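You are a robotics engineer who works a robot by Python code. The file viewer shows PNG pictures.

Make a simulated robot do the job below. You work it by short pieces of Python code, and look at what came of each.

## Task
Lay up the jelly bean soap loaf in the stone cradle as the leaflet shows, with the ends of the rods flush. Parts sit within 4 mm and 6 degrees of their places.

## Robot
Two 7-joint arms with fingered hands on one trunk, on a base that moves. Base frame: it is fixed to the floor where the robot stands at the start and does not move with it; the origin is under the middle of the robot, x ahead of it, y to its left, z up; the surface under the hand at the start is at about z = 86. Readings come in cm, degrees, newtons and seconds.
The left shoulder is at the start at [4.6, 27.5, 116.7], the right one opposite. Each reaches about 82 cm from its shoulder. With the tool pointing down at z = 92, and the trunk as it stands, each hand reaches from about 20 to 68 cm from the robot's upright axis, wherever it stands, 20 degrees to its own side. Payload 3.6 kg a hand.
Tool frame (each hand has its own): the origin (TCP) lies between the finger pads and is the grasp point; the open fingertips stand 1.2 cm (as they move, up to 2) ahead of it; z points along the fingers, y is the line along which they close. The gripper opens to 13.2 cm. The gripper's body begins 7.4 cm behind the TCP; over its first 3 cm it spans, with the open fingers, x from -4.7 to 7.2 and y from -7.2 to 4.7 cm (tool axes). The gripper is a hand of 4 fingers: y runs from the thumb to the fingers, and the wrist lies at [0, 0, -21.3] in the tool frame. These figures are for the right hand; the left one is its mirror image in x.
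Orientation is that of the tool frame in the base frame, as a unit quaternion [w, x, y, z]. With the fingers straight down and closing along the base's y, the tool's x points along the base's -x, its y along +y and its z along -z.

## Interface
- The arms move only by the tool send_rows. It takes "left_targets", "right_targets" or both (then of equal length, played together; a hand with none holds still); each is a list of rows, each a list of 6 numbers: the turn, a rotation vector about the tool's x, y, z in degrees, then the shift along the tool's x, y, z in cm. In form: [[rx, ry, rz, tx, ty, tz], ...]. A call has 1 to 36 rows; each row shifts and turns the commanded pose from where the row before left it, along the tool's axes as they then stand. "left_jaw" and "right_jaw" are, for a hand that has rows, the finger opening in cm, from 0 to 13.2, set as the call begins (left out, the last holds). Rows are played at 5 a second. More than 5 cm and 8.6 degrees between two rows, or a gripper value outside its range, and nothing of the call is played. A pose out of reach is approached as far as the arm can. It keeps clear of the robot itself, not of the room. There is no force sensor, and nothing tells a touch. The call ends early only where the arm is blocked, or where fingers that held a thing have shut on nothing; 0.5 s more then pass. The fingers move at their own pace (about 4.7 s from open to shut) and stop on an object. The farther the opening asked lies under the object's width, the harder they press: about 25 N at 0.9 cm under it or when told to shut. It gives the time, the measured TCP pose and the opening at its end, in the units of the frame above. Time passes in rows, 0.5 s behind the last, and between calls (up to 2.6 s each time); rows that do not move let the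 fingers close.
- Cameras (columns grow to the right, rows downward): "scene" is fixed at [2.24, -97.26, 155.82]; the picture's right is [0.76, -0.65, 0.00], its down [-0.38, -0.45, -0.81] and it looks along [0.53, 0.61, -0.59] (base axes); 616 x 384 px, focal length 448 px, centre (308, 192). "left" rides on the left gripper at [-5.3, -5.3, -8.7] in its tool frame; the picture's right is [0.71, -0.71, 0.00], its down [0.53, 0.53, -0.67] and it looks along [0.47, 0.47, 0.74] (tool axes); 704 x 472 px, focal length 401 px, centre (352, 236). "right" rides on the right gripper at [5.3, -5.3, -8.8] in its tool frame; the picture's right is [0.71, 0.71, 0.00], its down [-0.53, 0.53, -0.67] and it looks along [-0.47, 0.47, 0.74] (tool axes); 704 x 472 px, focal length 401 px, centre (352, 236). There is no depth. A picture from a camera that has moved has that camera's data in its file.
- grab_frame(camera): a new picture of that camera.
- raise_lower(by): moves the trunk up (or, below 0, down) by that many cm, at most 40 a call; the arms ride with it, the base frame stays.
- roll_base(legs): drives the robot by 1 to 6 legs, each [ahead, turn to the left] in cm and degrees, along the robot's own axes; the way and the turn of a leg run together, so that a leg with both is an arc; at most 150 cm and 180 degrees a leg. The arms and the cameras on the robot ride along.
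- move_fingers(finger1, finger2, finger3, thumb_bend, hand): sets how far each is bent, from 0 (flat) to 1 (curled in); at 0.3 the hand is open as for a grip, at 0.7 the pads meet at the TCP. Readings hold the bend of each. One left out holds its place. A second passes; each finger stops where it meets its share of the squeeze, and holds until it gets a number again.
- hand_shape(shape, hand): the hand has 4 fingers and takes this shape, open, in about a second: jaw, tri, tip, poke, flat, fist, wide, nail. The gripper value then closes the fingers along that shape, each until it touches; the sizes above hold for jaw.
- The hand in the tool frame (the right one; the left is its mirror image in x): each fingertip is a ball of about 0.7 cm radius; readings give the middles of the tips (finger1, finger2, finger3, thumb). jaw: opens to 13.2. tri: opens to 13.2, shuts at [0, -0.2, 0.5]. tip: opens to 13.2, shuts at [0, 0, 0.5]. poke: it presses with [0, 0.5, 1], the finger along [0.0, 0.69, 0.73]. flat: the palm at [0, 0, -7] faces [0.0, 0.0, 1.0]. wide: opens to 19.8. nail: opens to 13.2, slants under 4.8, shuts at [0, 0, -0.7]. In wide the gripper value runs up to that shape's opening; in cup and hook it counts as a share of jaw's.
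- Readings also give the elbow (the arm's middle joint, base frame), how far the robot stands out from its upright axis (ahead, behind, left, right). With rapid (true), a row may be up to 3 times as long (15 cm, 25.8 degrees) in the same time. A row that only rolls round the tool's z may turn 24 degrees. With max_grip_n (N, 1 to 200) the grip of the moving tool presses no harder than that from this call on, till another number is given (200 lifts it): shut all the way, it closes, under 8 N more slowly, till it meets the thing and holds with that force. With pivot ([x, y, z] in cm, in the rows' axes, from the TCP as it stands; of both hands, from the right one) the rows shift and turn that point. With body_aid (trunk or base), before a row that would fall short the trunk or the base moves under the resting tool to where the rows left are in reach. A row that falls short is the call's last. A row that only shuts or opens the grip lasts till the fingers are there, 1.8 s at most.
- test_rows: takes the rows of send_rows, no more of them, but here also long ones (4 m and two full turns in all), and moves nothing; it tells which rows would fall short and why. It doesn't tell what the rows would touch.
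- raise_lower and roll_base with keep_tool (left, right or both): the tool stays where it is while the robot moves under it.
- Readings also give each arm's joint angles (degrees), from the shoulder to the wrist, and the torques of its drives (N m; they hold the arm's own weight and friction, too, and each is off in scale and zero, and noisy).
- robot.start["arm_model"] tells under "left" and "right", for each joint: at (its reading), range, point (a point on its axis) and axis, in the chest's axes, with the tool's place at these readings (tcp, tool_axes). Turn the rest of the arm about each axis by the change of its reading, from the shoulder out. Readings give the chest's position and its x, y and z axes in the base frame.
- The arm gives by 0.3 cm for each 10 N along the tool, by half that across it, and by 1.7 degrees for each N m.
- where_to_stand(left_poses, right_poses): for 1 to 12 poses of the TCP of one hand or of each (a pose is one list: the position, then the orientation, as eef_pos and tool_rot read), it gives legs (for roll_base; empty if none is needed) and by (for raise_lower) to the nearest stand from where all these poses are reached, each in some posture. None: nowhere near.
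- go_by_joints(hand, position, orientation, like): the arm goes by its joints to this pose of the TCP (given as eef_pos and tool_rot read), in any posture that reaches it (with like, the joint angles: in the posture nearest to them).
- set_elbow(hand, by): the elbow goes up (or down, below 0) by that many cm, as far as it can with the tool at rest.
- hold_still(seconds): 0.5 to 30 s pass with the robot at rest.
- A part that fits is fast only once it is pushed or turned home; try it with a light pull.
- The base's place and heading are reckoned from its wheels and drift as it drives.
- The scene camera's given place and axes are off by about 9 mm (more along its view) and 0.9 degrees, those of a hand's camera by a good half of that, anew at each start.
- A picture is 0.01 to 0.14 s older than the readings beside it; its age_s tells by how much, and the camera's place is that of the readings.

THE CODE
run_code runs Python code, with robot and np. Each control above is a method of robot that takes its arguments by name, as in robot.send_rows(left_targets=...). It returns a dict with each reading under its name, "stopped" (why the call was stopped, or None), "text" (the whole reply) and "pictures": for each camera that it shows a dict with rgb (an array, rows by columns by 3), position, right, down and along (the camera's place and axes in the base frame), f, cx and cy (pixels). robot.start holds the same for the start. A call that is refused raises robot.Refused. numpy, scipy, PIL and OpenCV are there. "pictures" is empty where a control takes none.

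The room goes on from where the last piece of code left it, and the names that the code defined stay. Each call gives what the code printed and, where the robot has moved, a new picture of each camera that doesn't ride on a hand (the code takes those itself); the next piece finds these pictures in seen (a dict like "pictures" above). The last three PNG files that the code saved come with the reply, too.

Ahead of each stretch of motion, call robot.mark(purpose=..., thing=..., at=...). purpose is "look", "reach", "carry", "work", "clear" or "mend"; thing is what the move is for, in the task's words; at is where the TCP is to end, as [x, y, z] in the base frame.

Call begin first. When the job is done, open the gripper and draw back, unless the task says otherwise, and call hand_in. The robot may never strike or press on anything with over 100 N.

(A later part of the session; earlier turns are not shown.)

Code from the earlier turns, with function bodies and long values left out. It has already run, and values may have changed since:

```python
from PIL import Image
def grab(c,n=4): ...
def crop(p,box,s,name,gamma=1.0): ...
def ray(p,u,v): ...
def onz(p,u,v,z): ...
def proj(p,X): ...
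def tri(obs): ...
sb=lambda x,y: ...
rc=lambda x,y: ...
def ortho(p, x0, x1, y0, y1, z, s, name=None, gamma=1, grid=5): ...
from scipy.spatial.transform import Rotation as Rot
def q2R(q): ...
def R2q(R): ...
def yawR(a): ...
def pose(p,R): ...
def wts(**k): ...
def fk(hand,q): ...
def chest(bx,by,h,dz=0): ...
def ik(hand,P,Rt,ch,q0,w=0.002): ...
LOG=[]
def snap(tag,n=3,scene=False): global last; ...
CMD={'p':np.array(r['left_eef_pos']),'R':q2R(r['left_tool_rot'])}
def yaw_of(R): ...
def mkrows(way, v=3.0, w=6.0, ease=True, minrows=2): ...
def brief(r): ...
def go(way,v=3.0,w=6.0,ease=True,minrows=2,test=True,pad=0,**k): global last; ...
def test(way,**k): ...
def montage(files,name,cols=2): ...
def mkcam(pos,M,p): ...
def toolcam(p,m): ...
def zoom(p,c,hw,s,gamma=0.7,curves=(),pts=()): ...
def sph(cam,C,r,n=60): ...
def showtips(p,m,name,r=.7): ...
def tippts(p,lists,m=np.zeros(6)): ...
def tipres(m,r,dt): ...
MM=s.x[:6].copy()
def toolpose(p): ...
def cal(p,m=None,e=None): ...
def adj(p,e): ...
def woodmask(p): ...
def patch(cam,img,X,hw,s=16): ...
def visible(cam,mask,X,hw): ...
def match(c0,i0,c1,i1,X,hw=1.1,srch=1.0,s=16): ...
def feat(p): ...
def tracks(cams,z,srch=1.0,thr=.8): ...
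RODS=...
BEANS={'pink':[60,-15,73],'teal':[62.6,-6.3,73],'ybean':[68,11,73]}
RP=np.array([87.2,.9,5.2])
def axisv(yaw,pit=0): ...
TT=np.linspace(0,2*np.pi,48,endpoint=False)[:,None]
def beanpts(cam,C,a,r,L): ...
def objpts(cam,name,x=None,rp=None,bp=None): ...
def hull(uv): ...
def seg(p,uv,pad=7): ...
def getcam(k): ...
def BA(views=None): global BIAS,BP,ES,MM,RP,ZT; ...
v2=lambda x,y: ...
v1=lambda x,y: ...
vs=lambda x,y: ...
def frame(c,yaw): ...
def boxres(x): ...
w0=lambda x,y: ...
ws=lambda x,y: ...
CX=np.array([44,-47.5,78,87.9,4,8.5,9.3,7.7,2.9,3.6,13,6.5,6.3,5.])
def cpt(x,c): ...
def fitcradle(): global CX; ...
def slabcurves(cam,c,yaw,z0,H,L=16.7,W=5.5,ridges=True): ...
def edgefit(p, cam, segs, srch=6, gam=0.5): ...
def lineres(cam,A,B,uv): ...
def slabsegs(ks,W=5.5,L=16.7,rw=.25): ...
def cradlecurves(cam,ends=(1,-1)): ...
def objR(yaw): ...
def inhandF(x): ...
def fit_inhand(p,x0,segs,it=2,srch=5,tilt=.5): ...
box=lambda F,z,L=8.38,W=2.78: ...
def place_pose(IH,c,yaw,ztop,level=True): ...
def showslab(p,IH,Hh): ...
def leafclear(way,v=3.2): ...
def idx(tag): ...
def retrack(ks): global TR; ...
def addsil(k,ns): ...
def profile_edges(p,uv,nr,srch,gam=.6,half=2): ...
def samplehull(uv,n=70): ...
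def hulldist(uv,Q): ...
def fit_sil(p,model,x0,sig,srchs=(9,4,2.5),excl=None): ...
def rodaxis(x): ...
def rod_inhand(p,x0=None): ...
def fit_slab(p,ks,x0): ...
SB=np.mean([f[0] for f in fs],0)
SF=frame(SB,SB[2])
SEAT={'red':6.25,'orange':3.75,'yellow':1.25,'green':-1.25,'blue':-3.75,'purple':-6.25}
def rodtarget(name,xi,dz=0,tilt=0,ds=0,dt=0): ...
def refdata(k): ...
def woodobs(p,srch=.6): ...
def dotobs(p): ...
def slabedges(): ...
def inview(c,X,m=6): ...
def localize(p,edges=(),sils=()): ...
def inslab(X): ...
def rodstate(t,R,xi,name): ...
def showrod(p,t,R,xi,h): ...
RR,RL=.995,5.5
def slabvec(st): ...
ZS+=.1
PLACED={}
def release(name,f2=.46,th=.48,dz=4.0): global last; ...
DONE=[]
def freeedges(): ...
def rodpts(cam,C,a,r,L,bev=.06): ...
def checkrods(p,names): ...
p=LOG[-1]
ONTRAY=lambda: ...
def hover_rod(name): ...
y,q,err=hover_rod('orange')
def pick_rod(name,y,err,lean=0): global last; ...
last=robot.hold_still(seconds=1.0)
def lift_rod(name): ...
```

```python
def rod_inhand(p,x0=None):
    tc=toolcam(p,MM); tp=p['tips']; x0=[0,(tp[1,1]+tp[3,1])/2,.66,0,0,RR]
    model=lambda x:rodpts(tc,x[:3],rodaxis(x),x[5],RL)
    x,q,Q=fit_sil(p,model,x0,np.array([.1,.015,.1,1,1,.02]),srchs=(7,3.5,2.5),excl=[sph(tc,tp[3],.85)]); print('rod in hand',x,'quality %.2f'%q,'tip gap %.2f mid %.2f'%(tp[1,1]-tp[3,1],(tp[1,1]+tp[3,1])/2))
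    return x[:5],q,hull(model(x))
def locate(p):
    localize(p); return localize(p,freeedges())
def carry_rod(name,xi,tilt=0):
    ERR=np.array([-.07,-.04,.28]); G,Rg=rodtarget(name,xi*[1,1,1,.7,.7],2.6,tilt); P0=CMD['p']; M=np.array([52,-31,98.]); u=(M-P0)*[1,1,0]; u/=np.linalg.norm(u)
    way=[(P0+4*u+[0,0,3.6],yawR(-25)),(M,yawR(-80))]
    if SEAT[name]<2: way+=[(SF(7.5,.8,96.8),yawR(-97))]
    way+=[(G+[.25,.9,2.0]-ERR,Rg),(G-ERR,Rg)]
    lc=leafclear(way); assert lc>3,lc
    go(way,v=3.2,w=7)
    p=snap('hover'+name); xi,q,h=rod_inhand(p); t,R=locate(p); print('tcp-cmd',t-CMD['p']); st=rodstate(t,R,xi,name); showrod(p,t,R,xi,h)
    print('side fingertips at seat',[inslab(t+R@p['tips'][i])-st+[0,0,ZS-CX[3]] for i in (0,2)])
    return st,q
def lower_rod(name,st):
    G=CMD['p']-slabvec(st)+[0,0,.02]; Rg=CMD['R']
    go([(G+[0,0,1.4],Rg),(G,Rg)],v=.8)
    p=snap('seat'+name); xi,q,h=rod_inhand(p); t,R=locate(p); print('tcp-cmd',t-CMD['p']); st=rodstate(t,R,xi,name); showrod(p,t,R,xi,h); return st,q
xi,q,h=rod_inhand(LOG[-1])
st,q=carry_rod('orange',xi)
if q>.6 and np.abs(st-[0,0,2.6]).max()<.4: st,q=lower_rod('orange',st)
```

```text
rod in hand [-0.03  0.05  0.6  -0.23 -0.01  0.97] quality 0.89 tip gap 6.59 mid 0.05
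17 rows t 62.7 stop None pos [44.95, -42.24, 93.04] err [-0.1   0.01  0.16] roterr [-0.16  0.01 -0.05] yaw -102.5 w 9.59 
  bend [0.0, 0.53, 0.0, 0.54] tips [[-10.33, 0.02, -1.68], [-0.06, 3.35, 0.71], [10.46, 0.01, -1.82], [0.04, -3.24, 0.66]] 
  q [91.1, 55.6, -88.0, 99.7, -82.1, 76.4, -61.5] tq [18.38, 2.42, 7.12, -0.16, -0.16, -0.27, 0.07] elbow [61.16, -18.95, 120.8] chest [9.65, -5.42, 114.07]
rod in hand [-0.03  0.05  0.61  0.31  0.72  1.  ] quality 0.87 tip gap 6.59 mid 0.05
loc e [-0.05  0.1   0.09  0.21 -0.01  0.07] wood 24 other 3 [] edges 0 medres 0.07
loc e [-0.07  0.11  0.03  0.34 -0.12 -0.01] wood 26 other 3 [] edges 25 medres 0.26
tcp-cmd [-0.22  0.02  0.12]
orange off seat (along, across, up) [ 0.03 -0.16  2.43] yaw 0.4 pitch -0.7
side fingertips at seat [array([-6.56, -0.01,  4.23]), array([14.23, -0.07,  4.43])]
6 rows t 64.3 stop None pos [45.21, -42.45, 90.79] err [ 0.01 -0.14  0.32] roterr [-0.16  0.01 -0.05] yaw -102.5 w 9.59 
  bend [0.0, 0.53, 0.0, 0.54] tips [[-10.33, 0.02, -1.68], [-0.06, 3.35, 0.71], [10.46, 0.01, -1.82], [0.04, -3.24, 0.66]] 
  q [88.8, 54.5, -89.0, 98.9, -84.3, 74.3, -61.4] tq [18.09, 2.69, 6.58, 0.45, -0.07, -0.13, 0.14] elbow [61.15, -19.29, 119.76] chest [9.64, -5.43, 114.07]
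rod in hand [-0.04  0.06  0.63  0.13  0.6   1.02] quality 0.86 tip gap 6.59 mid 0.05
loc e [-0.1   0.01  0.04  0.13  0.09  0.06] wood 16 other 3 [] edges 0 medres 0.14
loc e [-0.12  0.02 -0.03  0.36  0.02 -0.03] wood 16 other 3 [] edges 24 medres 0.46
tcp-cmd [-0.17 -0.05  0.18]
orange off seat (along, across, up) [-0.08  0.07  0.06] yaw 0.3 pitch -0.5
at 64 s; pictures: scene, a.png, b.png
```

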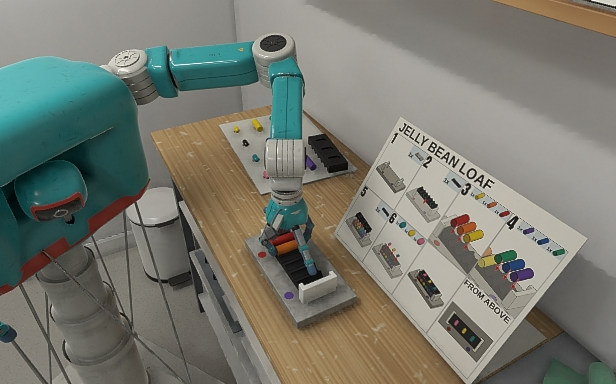

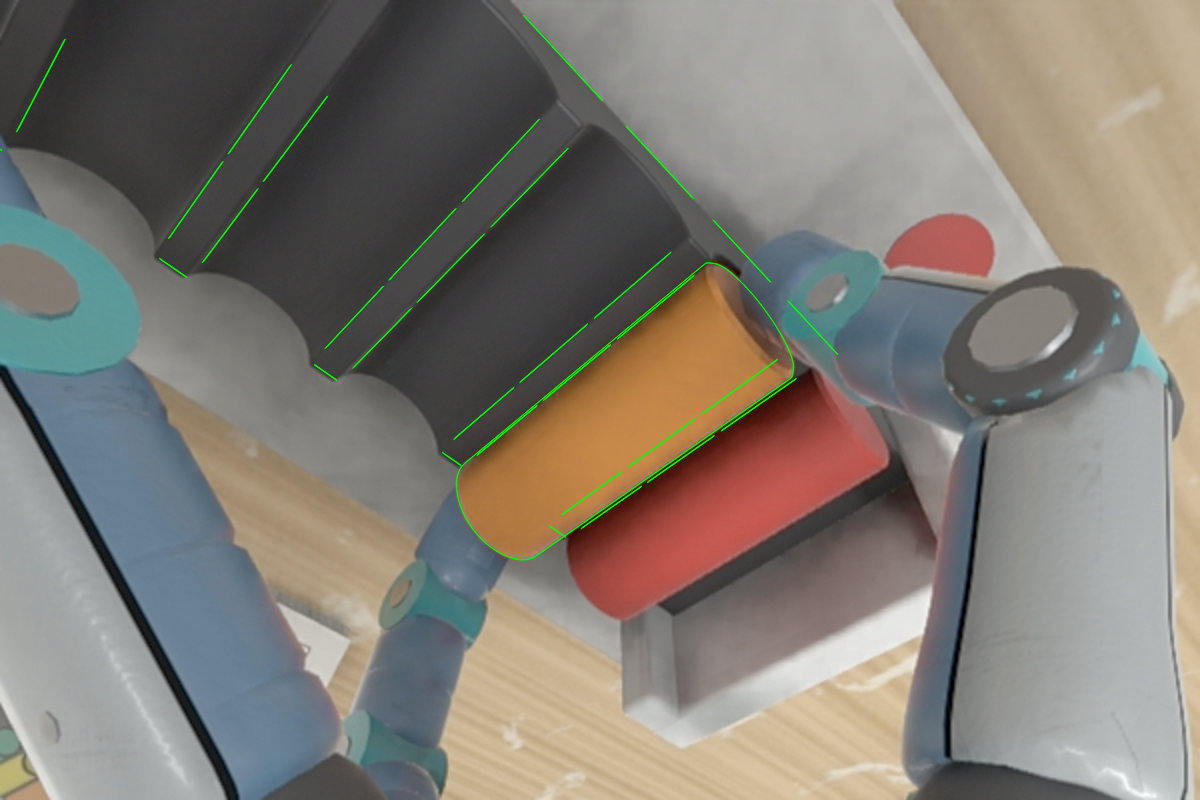

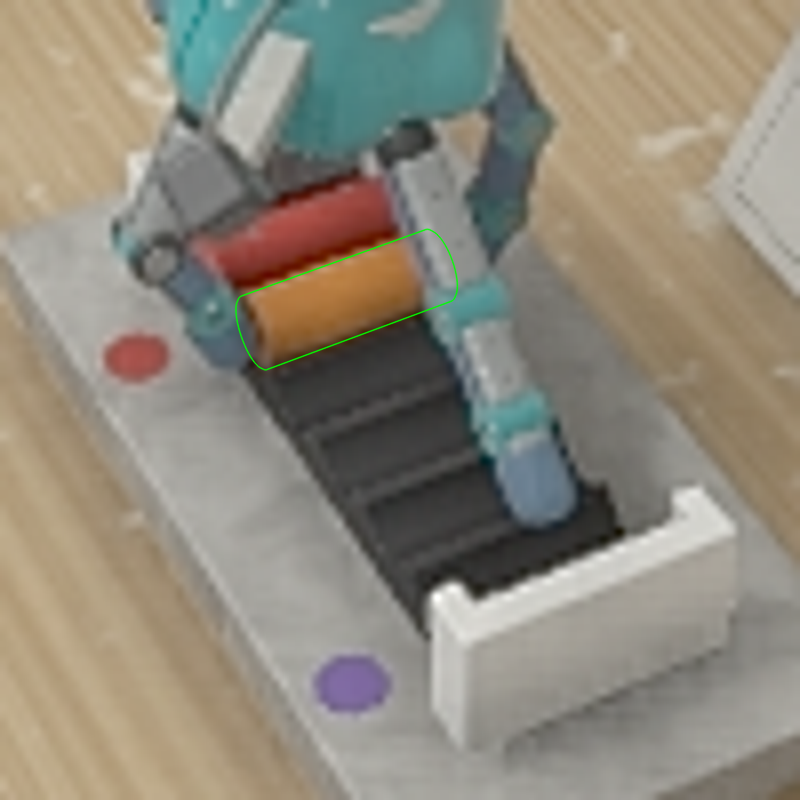

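```python
def pick_rod(name,y,err,lean=0):
    global last
    Rr=yawR(y[2]-90)*Rot.from_euler('y',lean,degrees=True); Gp=np.array([y[0],y[1],RP[0]+.04])-Rr.apply([0,0,.56])-err
    go([(Gp+[0,0,1.8],Rr),(Gp,Rr)],v=1.2)
    last=robot.move_fingers(finger2=.62,thumb_bend=.54,hand='left'); print(last['left_bend'],last['left_fingertips'])
    tp=np.array(last['left_fingertips'])
    if tp[1,1]-tp[3,1]>6.8: last=robot.hold_still(seconds=.5)
    return lift_rod(name)
def finish(name):
    DONE.append(name); p=release(name,f2=.49,th=.48)
    cs=checkrods(p,DONE); Image.fromarray(zoom(p,[352,200],[200,160],2.6,.55)).save('b.png')
    return np.abs(PLACED[name][:2]).max()<.2
if finish('orange'):
    y,q,err=hover_rod('yellow')
    if q>.8 and np.abs(y-RODS['yellow'])[:2].max()<.4: xi,ok=pick_rod('yellow',y,err); print(ok)
```

```text
[0.0, 0.49, 0.0, 0.48] [[-10.33, 0.02, -1.68], [0.02, 4.08, 0.59], [10.46, 0.01, -1.82], [-0.07, -4.37, 0.53]]
5 rows t 66.6 stop None pos [45.26, -42.43, 94.63] err [ 0.06 -0.12  0.16] roterr [-0.16  0.01 -0.05] yaw -102.5 w 9.96 
  bend [0.0, 0.49, 0.0, 0.48] tips [[-10.33, 0.02, -1.68], [0.02, 4.08, 0.59], [10.46, 0.01, -1.82], [-0.07, -4.37, 0.53]] 
  q [92.0, 56.2, -86.7, 99.2, -80.9, 78.2, -62.2] tq [19.45, 1.43, 7.28, -0.33, -0.01, -0.08, 0.05] elbow [61.13, -18.7, 121.32] chest [9.65, -5.42, 114.07]
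loc e [-0.13  0.19 -0.06  0.08 -0.01  0.14] wood 28 other 3 [] edges 0 medres 0.09
loc e [-0.16  0.2  -0.09  0.13 -0.13  0.07] wood 29 other 3 [] edges 19 medres 0.24
red placed off [-0.14 -0.03 -0.01  0.06  1.11  5.5 ] q 0.93
orange placed off [-0.04  0.05 -0.    0.09  1.04  5.54] q 1.00
21 rows t 71.7 stop None pos [73.87, 8.21, 91.88] err [-0.13 -0.06  0.08] roterr [0.   0.   0.08] yaw -16.4 w 9.96 
  bend [0.0, 0.49, 0.0, 0.48] tips [[-10.33, 0.02, -1.68], [0.02, 4.08, 0.59], [10.46, 0.01, -1.82], [-0.07, -4.37, 0.53]] 
  q [67.8, 144.2, -108.6, 114.1, -71.2, 55.9, -63.0] tq [-2.62, 1.59, 5.53, -0.88, -0.08, -0.22, 0.14] elbow [54.31, 23.21, 129.08] chest [9.63, -5.37, 114.07]
loc e [ 0.12 -0.04  0.06 -0.01 -0.05 -0.06] wood 7 other 4 ['green', 'ybean'] edges 0 medres 0.31
yellow [74.01  8.26 72.99] moved [ 0.01 -0.01 -0.49] q 1.00 tcp-cmd [-0.02 -0.07  0.2 ]
6 rows t 73.2 stop None pos [74.06, 8.29, 88.28] err [ 0.04 -0.04  0.2 ] roterr [0.02 0.11 0.1 ] yaw -16.9 w 9.96 
  bend [0.0, 0.49, 0.0, 0.48] tips [[-10.33, 0.02, -1.68], [0.02, 4.08, 0.59], [10.46, 0.01, -1.82], [-0.01, -4.34, 0.57]] 
  q [67.5, 139.6, -115.0, 113.0, -72.8, 48.5, -62.5] tq [-2.9, 2.12, 4.79, -0.5, -0.13, -0.18, 0.07] elbow [56.25, 22.13, 127.75] chest [9.63, -5.38, 114.07]
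[0.0, 0.53, 0.0, 0.54] [[-10.33, 0.02, -1.68], [0.1, 3.41, 0.66], [10.46, 0.01, -1.82], [-0.07, -3.44, 0.57]]
rod in hand [0.01 0.02 0.49 0.01 0.91 0.98] quality 0.87 tip gap 6.77 mid 0.03
5 rows t 76.5 stop None pos [73.93, 8.25, 91.69] err [-0.09 -0.08  0.11] roterr [0.02 0.11 0.1 ] yaw -16.9 w 9.63 
  bend [0.0, 0.53, 0.0, 0.55] tips [[-10.33, 0.02, -1.68], [0.06, 3.28, 0.75], [10.46, 0.01, -1.82], [-0.03, -3.42, 0.63]] 
  q [67.8, 143.8, -109.1, 113.9, -71.3, 55.4, -63.5] tq [-2.9, 1.54, 5.42, -0.48, -0.1, -0.17, 0.13] elbow [54.64, 22.81, 128.82] chest [9.63, -5.37, 114.05]
rod in hand [-0.   -0.06  0.5  -0.07  0.72  0.96] quality 0.89 tip gap 6.70 mid -0.07
True
at 76 s; pictures: scene, b.png, a.png, c.png
```

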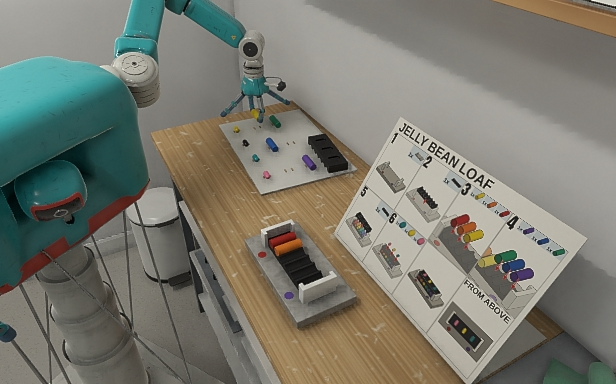

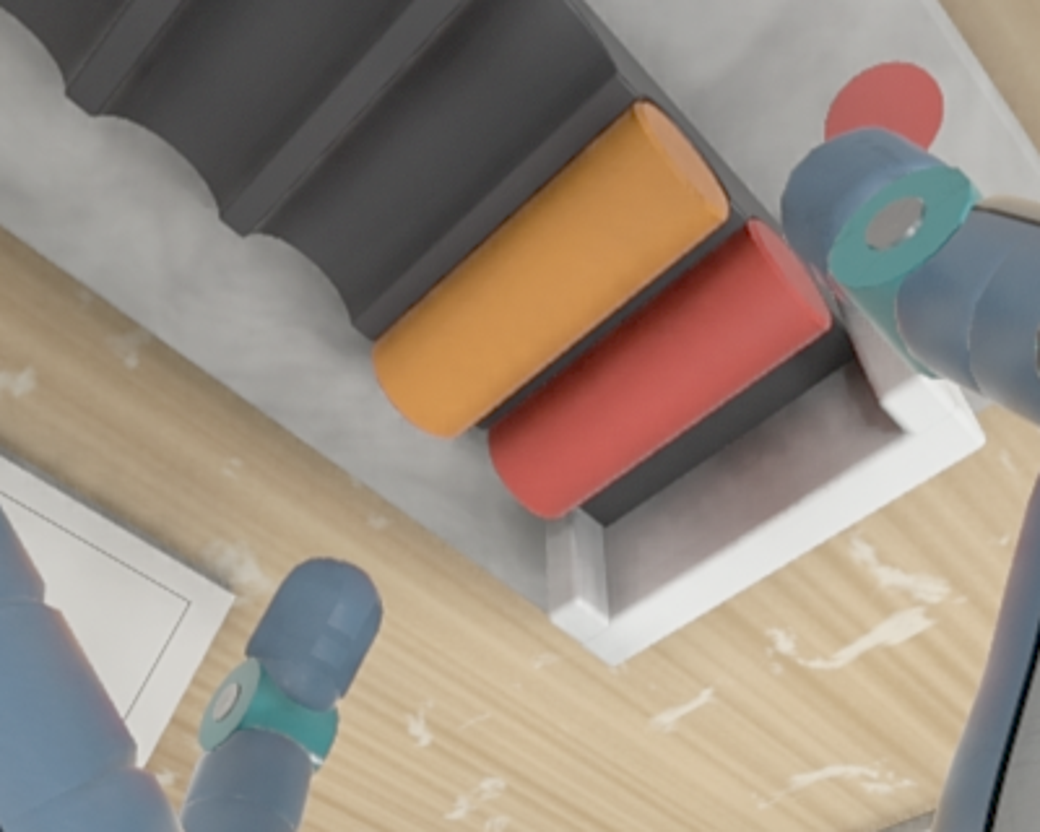

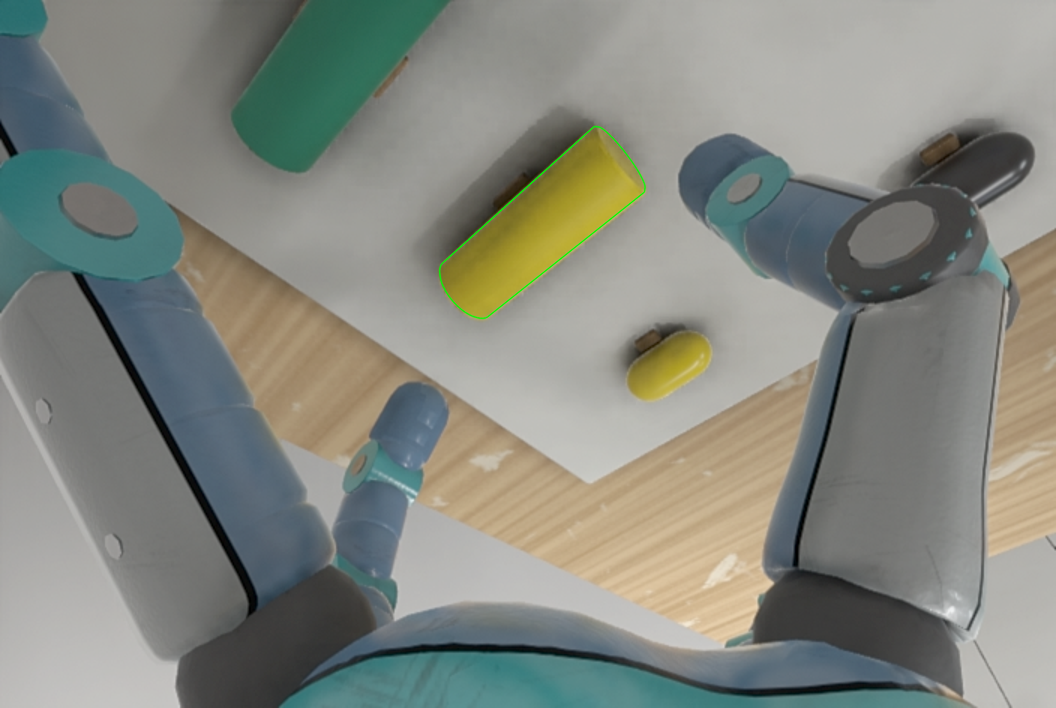

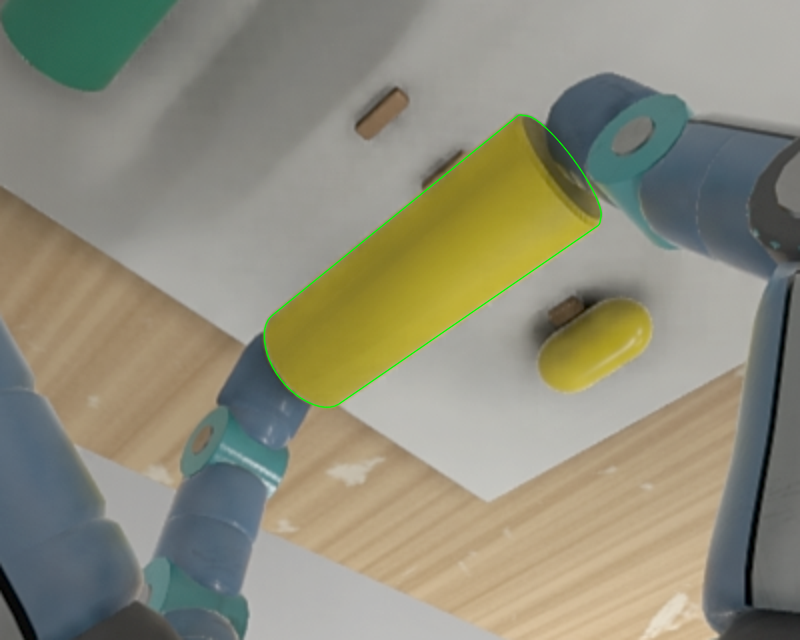

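```python
st,q=carry_rod('yellow',xi,tilt=-6)
if q>.6 and np.abs(st-[0,0,2.6]).max()<.4: st,q=lower_rod('yellow',st+[0,.03,0])
```

```text
22 rows t 82.0 stop None pos [44.62, -44.78, 92.96] err [-0.   -0.09  0.19] roterr [-0.05  0.08 -0.15] yaw -102.7 w 9.57 
  bend [0.0, 0.53, 0.0, 0.54] tips [[-10.33, 0.02, -1.68], [0.0, 3.33, 0.85], [10.46, 0.01, -1.82], [-0.07, -3.24, 0.56]] 
  q [81.9, 53.9, -75.5, 99.1, -91.7, 79.3, -60.4] tq [19.47, 2.82, 7.75, 0.6, -0.11, -0.18, 0.13] elbow [61.83, -18.96, 116.85] chest [9.65, -5.44, 114.15]
rod in hand [0.03 0.04 0.56 0.63 2.74 1.  ] quality 0.81 tip gap 6.57 mid 0.04
loc e [-0.12  0.04  0.06  0.04  0.07  0.06] wood 17 other 0 [] edges 0 medres 0.11
loc e [-0.16  0.04 -0.01  0.22 -0.08 -0.01] wood 16 other 0 [] edges 23 medres 0.35
tcp-cmd [-0.19  0.03  0.03]
yellow off seat (along, across, up) [ 0.06 -0.03  2.29] yaw 0.4 pitch -2.3
side fingertips at seat [array([-8.83, -0.05,  5.25]), array([11.87, -0.05,  3.28])]
5 rows t 83.5 stop None pos [44.49, -44.77, 90.73] err [-0.12 -0.02  0.23] roterr [-0.05  0.08 -0.15] yaw -102.7 w 9.57 
  bend [0.0, 0.53, 0.0, 0.54] tips [[-10.33, 0.02, -1.68], [0.0, 3.33, 0.85], [10.46, 0.01, -1.82], [-0.07, -3.24, 0.56]] 
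  q [80.0, 52.8, -76.6, 98.4, -93.8, 77.5, -60.3] tq [18.27, 2.95, 7.16, 0.77, -0.03, -0.2, 0.08] elbow [61.52, -19.05, 115.79] chest [9.65, -5.44, 114.15]
rod in hand [0.01 0.05 0.58 0.36 2.36 1.03] quality 0.86 tip gap 6.57 mid 0.04
loc e [-0.1   0.22 -0.02  0.03  0.05  0.07] wood 9 other 0 [] edges 0 medres 0.07
loc e [-0.12  0.23 -0.12  0.29 -0.07 -0.02] wood 9 other 0 [] edges 25 medres 0.60
tcp-cmd [-0.23  0.01  0.12]
yellow off seat (along, across, up) [-0.04 -0.06  0.09] yaw 0.2 pitch -1.9
at 83 s; pictures: scene, a.png, b.png
```

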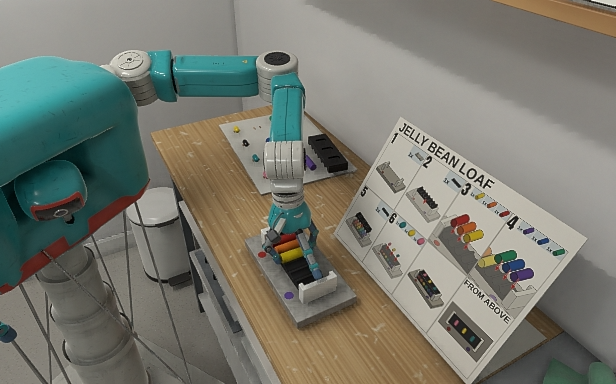

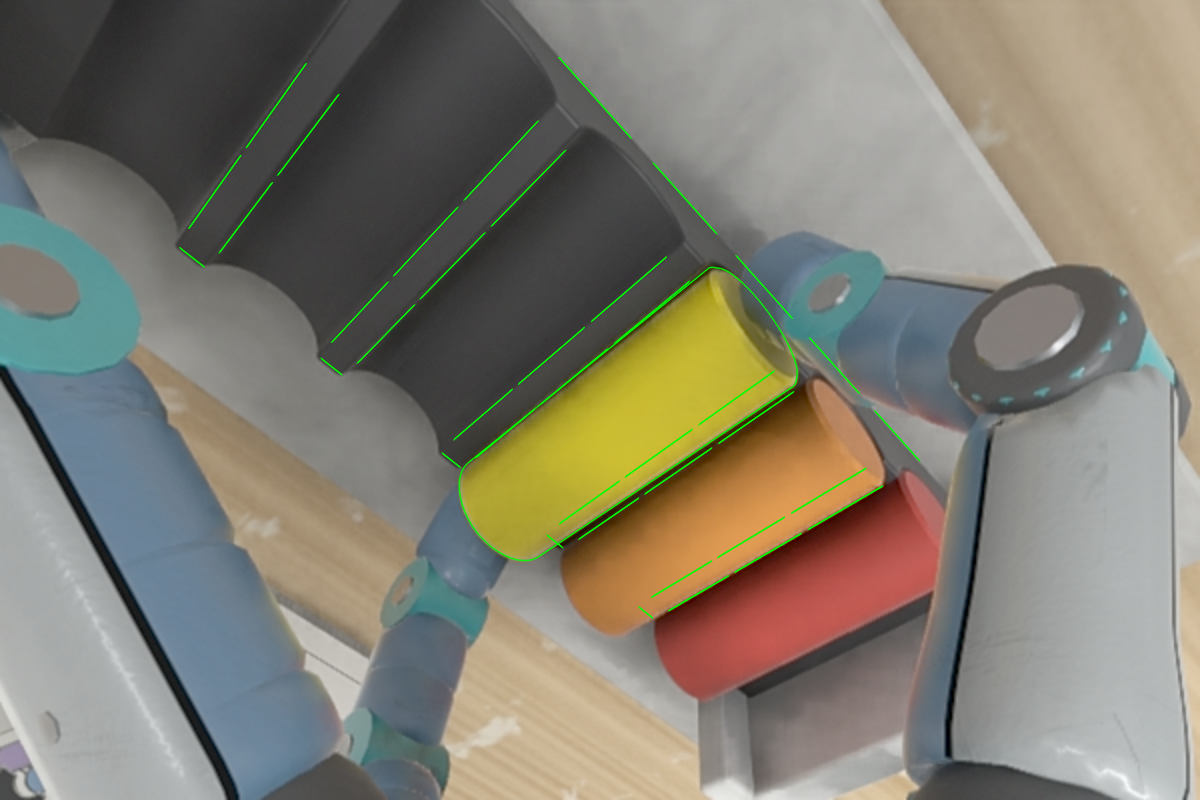

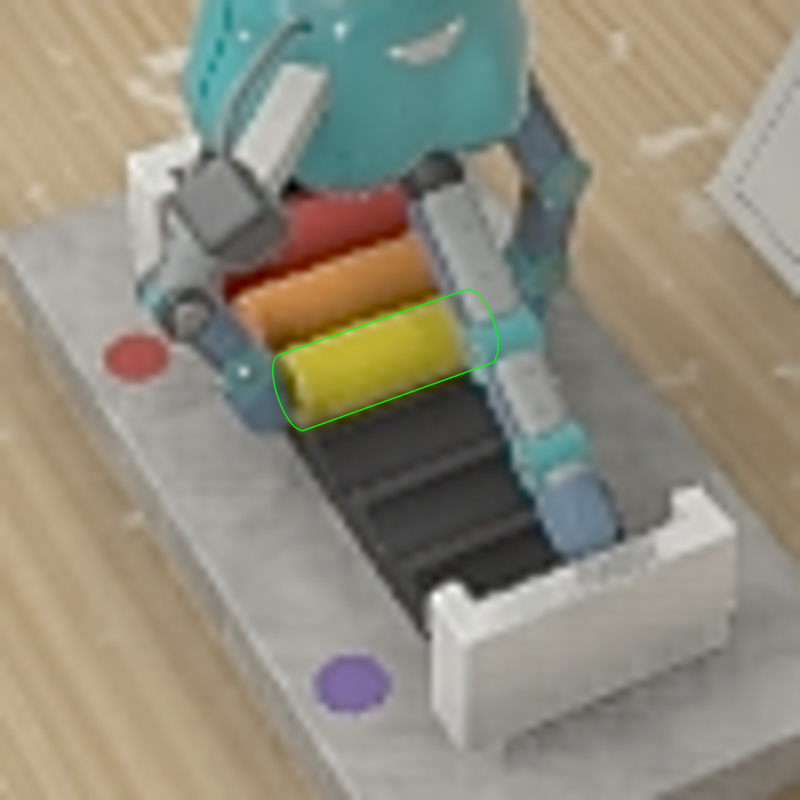

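```python
ok=False
if finish('yellow'):
    y,q,err=hover_rod('green')
    if q>.8 and np.abs(y-RODS['green'])[:2].max()<.4: xi,ok=pick_rod('green',y,err); print(ok)
```

```text
[0.0, 0.49, 0.0, 0.48] [[-10.33, 0.02, -1.68], [0.04, 4.11, 0.56], [10.46, 0.01, -1.82], [-0.04, -4.42, 0.52]]
5 rows t 85.9 stop None pos [44.59, -44.84, 94.62] err [-0.02 -0.09  0.12] roterr [-0.05  0.08 -0.15] yaw -102.7 w 9.93 
  bend [0.0, 0.49, 0.0, 0.48] tips [[-10.33, 0.02, -1.68], [-0.01, 4.18, 0.54], [10.46, 0.01, -1.82], [-0.04, -4.42, 0.52]] 
  q [83.3, 54.3, -74.3, 98.8, -90.2, 81.1, -60.9] tq [18.65, 1.83, 7.31, 0.35, -0.12, -0.21, 0.12] elbow [61.74, -19.05, 117.63] chest [9.64, -5.44, 114.15]
loc e [-0.11 -0.02  0.02  0.04  0.03  0.06] wood 24 other 0 [] edges 0 medres 0.09
loc e [-0.15 -0.01 -0.01  0.03 -0.13  0.01] wood 24 other 0 [] edges 19 medres 0.22
red placed off [-0.09 -0.03 -0.    0.08  1.08  5.53] q 0.96
orange placed off [-0.18  0.01 -0.    0.37  1.17  5.45] q 0.93
yellow placed off [-0.05 -0.1   0.    0.2   1.03  5.55] q 1.00
22 rows t 90.8 stop None pos [79.6, 6.6, 91.91] err [-0.13  0.08  0.11] roterr [ 0.24  0.08 -0.14] yaw -16.7 w 9.93 
  bend [0.0, 0.49, 0.0, 0.48] tips [[-10.33, 0.02, -1.68], [-0.01, 4.18, 0.54], [10.46, 0.01, -1.82], [-0.04, -4.42, 0.52]] 
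  q [66.9, 134.6, -107.1, 100.6, -65.3, 57.3, -68.3] tq [-1.57, 3.49, 5.97, -0.92, -0.19, -0.1, 0.13] elbow [58.35, 19.77, 127.96] chest [9.63, -5.39, 114.2]
loc e [ 0.16  0.04  0.02  0.01 -0.   -0.08] wood 3 other 2 ['ybean'] edges 0 medres 0.08
green [79.82  6.5  73.  ] moved [ 0.09 -0.02 -0.47] q 0.96 tcp-cmd [0.04 0.03 0.21]
6 rows t 92.3 stop None pos [79.71, 6.41, 88.3] err [-0.07 -0.06  0.23] roterr [0.24 0.08 0.32] yaw -16.7 w 9.93 
  bend [0.0, 0.49, 0.0, 0.48] tips [[-10.33, 0.02, -1.68], [-0.01, 4.18, 0.54], [10.46, 0.01, -1.82], [-0.04, -4.42, 0.52]] 
  q [68.9, 130.7, -114.5, 99.5, -65.9, 51.1, -68.0] tq [-0.33, 3.3, 4.61, -0.88, -0.17, -0.1, 0.13] elbow [59.78, 18.65, 126.75] chest [9.58, -5.3, 114.14]
[0.0, 0.53, 0.0, 0.53] [[-10.33, 0.02, -1.68], [-0.06, 3.32, 0.72], [10.46, 0.01, -1.82], [0.02, -3.38, 0.48]]
rod in hand [-0.03  0.04  0.51 -0.06  0.81  0.98] quality 0.84 tip gap 6.70 mid -0.03
5 rows t 95.9 stop None pos [79.76, 6.32, 91.57] err [-0.02 -0.15  0.  ] roterr [ 0.23 -0.03  0.32] yaw -16.7 w 9.6 
  bend [0.0, 0.53, 0.0, 0.52] tips [[-10.33, 0.02, -1.68], [0.0, 3.28, 0.7], [10.46, 0.01, -1.82], [0.03, -3.42, 0.39]] 
  q [68.0, 134.1, -108.1, 100.2, -65.8, 57.4, -68.0] tq [0.19, 3.25, 5.49, -0.78, -0.03, -0.01, 0.01] elbow [58.9, 19.85, 127.82] chest [9.59, -5.31, 114.13]
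rod in hand [-0.03 -0.03  0.43  0.03  2.81  0.97] quality 0.89 tip gap 6.70 mid -0.07
True
at 96 s; pictures: scene, b.png, a.png, c.png
```

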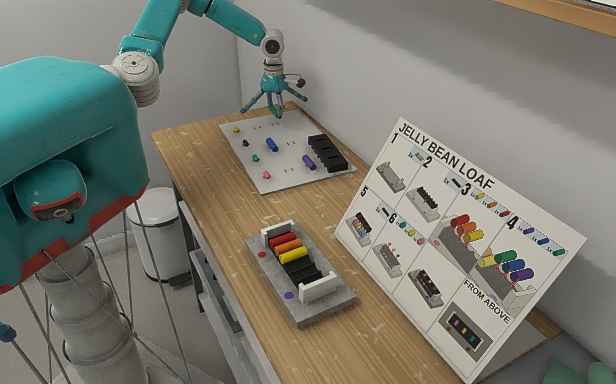

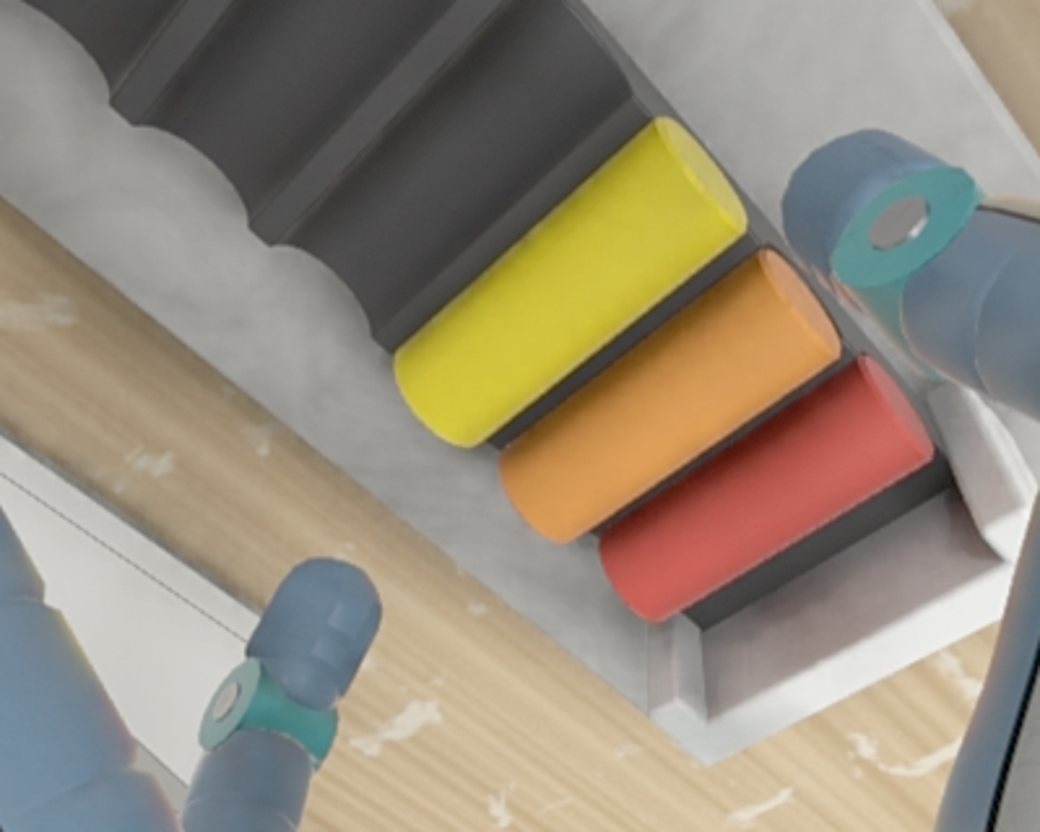

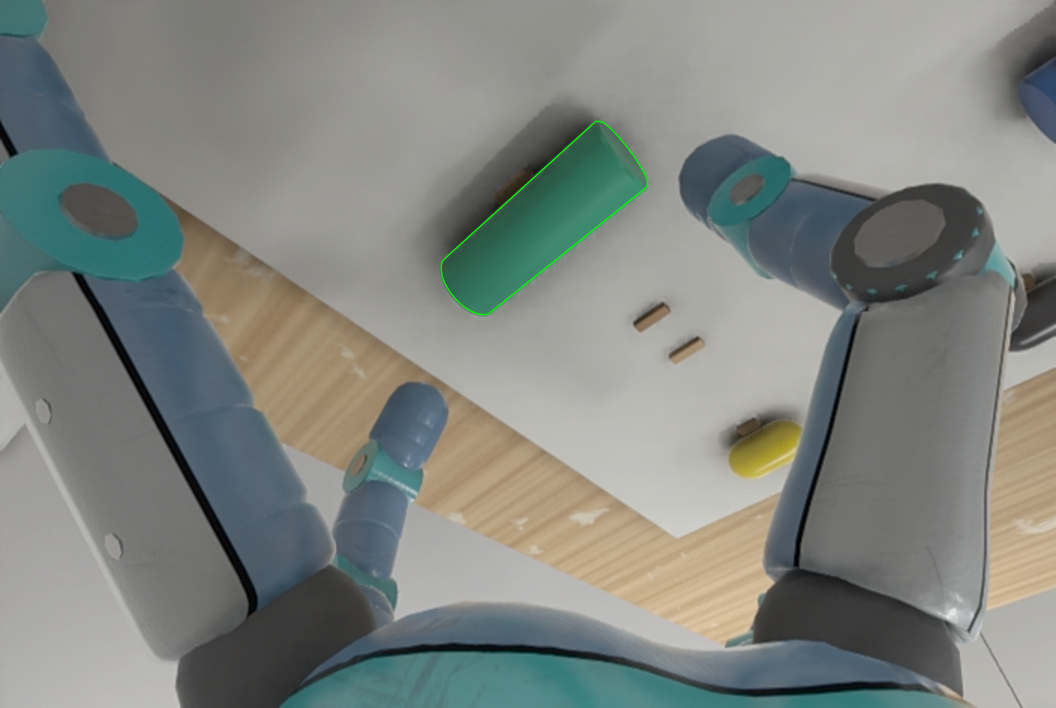

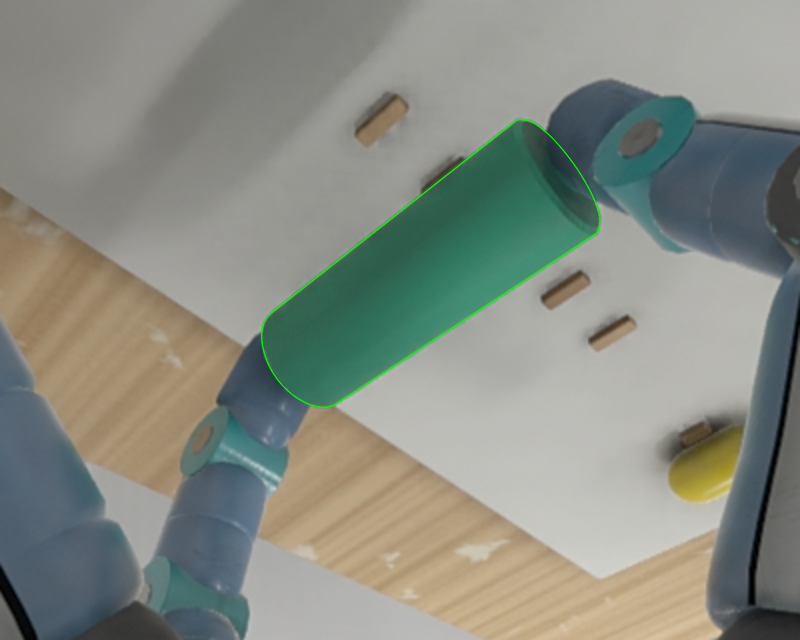

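```python
st,q=carry_rod('green',xi,tilt=5.5)
if q>.6 and np.abs(st-[0,0,2.6]).max()<.5: st,q=lower_rod('green',st)
```

```text
24 rows t 101.8 stop None pos [44.01, -47.24, 92.9] err [-0.01 -0.06  0.2 ] roterr [-0.18 -0.27  0.19] yaw -102.6 w 9.6 
  bend [0.0, 0.53, 0.0, 0.52] tips [[-10.33, 0.02, -1.68], [0.0, 3.28, 0.7], [10.46, 0.01, -1.82], [0.03, -3.42, 0.39]] 
  q [86.8, 42.2, -79.1, 80.4, -86.0, 89.6, -67.3] tq [21.95, 1.86, 7.32, 0.16, -0.02, 0.1, 0.14] elbow [57.03, -23.66, 116.99] chest [9.67, -5.33, 114.05]
rod in hand [-0.08 -0.07  0.36  0.92  4.11  0.97] quality 0.87 tip gap 6.70 mid -0.07
loc e [-0.11 -0.01 -0.06 -0.02  0.01 -0.01] wood 22 other 0 [] edges 0 medres 0.11
loc e [-0.17 -0.02 -0.11  0.03 -0.17 -0.05] wood 22 other 0 [] edges 20 medres 0.20
tcp-cmd [-0.13 -0.05  0.1 ]
green off seat (along, across, up) [-0.08 -0.09  2.48] yaw 1.3 pitch -1.6
side fingertips at seat [array([-11.65,   0.04,   3.01]), array([ 9.03, -0.05,  5.16])]
6 rows t 103.3 stop None pos [44.22, -47.18, 90.35] err [ 0.09 -0.06  0.11] roterr [-0.18 -0.27  0.19] yaw -102.6 w 9.58 
  bend [0.0, 0.53, 0.0, 0.52] tips [[-10.33, 0.02, -1.68], [0.0, 3.28, 0.7], [10.46, 0.01, -1.82], [0.03, -3.42, 0.39]] 
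  q [84.7, 41.5, -80.1, 80.3, -87.8, 87.4, -67.2] tq [19.95, 2.21, 6.32, 0.34, -0.04, 0.04, 0.13] elbow [56.94, -23.92, 115.99] chest [9.66, -5.32, 114.05]
rod in hand [-0.25 -0.07  0.28  0.09  2.9   0.98] quality 0.84 tip gap 6.70 mid -0.07
loc e [-0.05  0.02 -0.    0.06  0.06 -0.01] wood 15 other 0 [] edges 0 medres 0.13
loc e [-0.11  0.02 -0.03  0.05 -0.07 -0.06] wood 15 other 0 [] edges 19 medres 0.23
tcp-cmd [-0.16 -0.01  0.23]
green off seat (along, across, up) [-0.15 -0.04  0.21] yaw 0.4 pitch -0.5
at 103 s; pictures: scene, a.png, b.png
```

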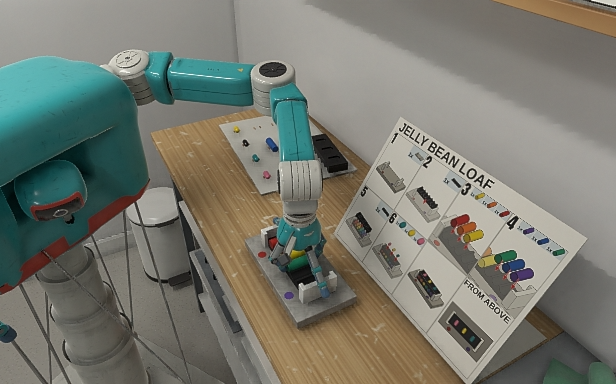

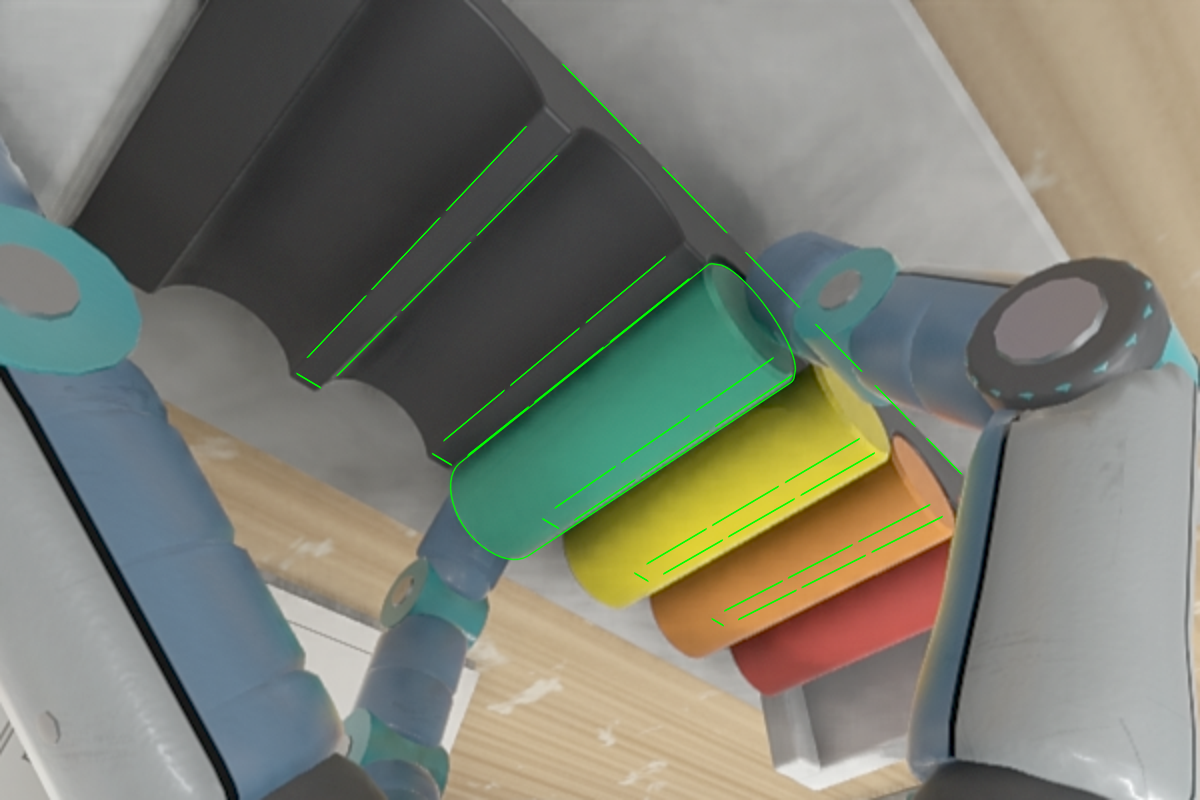

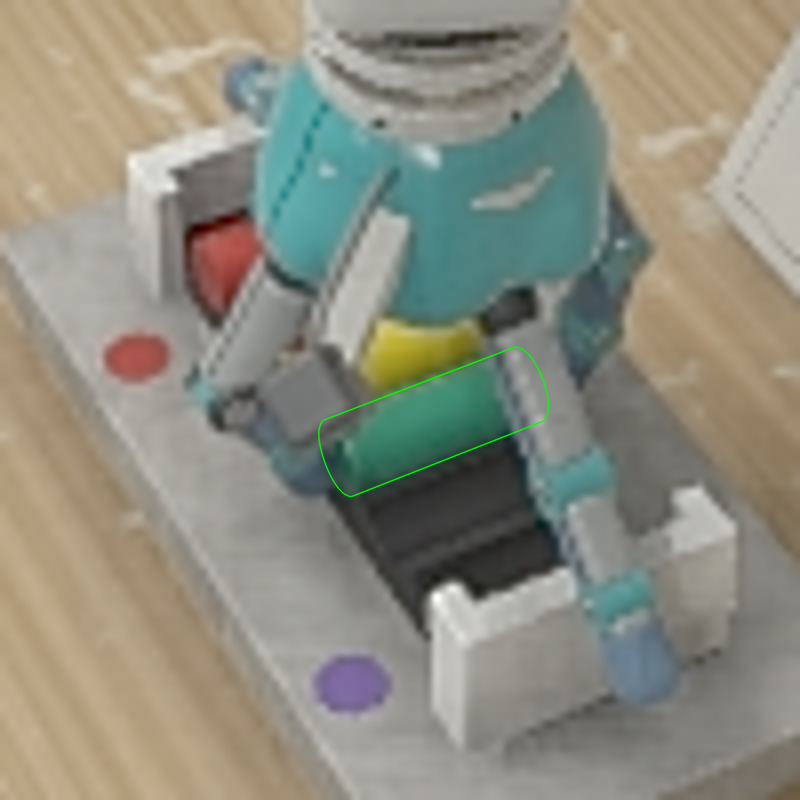

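```python
ok=False
if finish('green'):
    y,q,err=hover_rod('blue')
    if q>.8 and np.abs(y-RODS['blue'])[:2].max()<.4: xi,ok=pick_rod('blue',y,err-[0,0,.08]); print(ok)
```

```text
[0.0, 0.49, 0.0, 0.48] [[-10.42, -0.02, -1.68], [0.01, 3.95, 0.87], [10.46, 0.01, -1.82], [0.0, -4.05, 0.47]]
5 rows t 105.7 stop None pos [44.02, -47.17, 94.36] err [-0.11 -0.05  0.12] roterr [-0.18 -0.27  0.03] yaw -102.8 w 9.94 
  bend [0.0, 0.49, 0.0, 0.48] tips [[-10.42, -0.02, -1.68], [0.05, 4.16, 0.54], [10.46, 0.01, -1.82], [0.0, -4.28, 0.49]] 
  q [88.0, 42.9, -78.3, 80.8, -85.1, 91.1, -67.2] tq [21.6, 2.89, 7.29, 0.27, -0.03, 0.01, 0.13] elbow [57.06, -23.46, 117.69] chest [9.66, -5.34, 114.05]
loc e [-0.04  0.03 -0.09  0.    0.01  0.07] wood 26 other 0 [] edges 0 medres 0.12
loc e [-0.09  0.02 -0.12  0.03 -0.11  0.03] wood 26 other 0 [] edges 16 medres 0.25
red placed off [0.19 0.06 0.01 0.07 0.89 5.7 ] q 0.96
orange placed off [0.02 0.07 0.   0.06 0.99 5.6 ] q 0.99
yellow placed off [-0.1  -0.06 -0.    0.08  1.05  5.43] q 0.91
green placed off [-0.02  0.03  0.    0.05  1.01  5.55] q 0.97
18 rows t 110.3 stop None pos [70.17, -4.32, 91.82] err [-0.05 -0.17  0.02] roterr [ 0.02  0.11 -0.1 ] yaw -16.4 w 9.94 
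  bend [0.0, 0.49, 0.0, 0.48] tips [[-10.42, -0.02, -1.68], [0.05, 4.16, 0.54], [10.46, 0.01, -1.82], [0.0, -4.28, 0.49]] 
  q [64.1, 131.5, -94.2, 123.9, -77.2, 57.5, -35.3] tq [1.5, 2.84, 5.3, -0.41, -0.06, -0.16, 0.15] elbow [59.47, 18.2, 128.7] chest [9.65, -5.28, 114.02]
loc e [ 0.17  0.04  0.03  0.02 -0.03  0.01] wood 11 other 0 [] edges 0 medres 0.18
blue [70.22 -4.2  73.01] moved [-0.   -0.05 -0.66] q 1.00 tcp-cmd [-0.01 -0.11  0.12]
5 rows t 111.7 stop None pos [70.24, -4.14, 88.4] err [ 0.01 -0.05  0.16] roterr [-0.24 -0.08  0.09] yaw -16.9 w 9.94 
  bend [0.0, 0.49, 0.0, 0.48] tips [[-10.42, -0.02, -1.68], [0.05, 4.16, 0.54], [10.46, 0.01, -1.82], [0.0, -4.28, 0.49]] 
  q [61.2, 127.8, -98.1, 123.4, -81.2, 50.3, -33.4] tq [1.82, 3.37, 4.82, -0.53, -0.1, -0.21, 0.12] elbow [60.92, 16.68, 127.92] chest [9.65, -5.28, 114.02]
[0.0, 0.53, 0.0, 0.54] [[-10.42, -0.02, -1.68], [-0.02, 3.33, 0.6], [10.46, 0.01, -1.82], [0.04, -3.41, 0.55]]
rod in hand [0.03 0.04 0.64 0.16 0.21 0.99] quality 0.89 tip gap 6.74 mid -0.04
5 rows t 114.4 stop None pos [70.18, -4.24, 91.83] err [-0.05 -0.15  0.09] roterr [-0.36 -0.06  0.09] yaw -16.9 w 9.63 
  bend [0.0, 0.53, 0.0, 0.55] tips [[-10.42, -0.02, -1.68], [0.0, 3.37, 0.69], [10.46, 0.01, -1.82], [0.0, -3.3, 0.54]] 
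  q [65.2, 131.8, -95.3, 124.2, -77.9, 57.3, -35.6] tq [1.97, 3.12, 5.69, -0.23, -0.04, -0.05, 0.05] elbow [59.45, 18.48, 128.17] chest [9.71, -5.33, 114.17]
rod in hand [0.01 0.04 0.66 0.33 0.95 0.97] quality 0.89 tip gap 6.67 mid 0.04
True
at 114 s; pictures: scene, b.png, a.png, c.png
```

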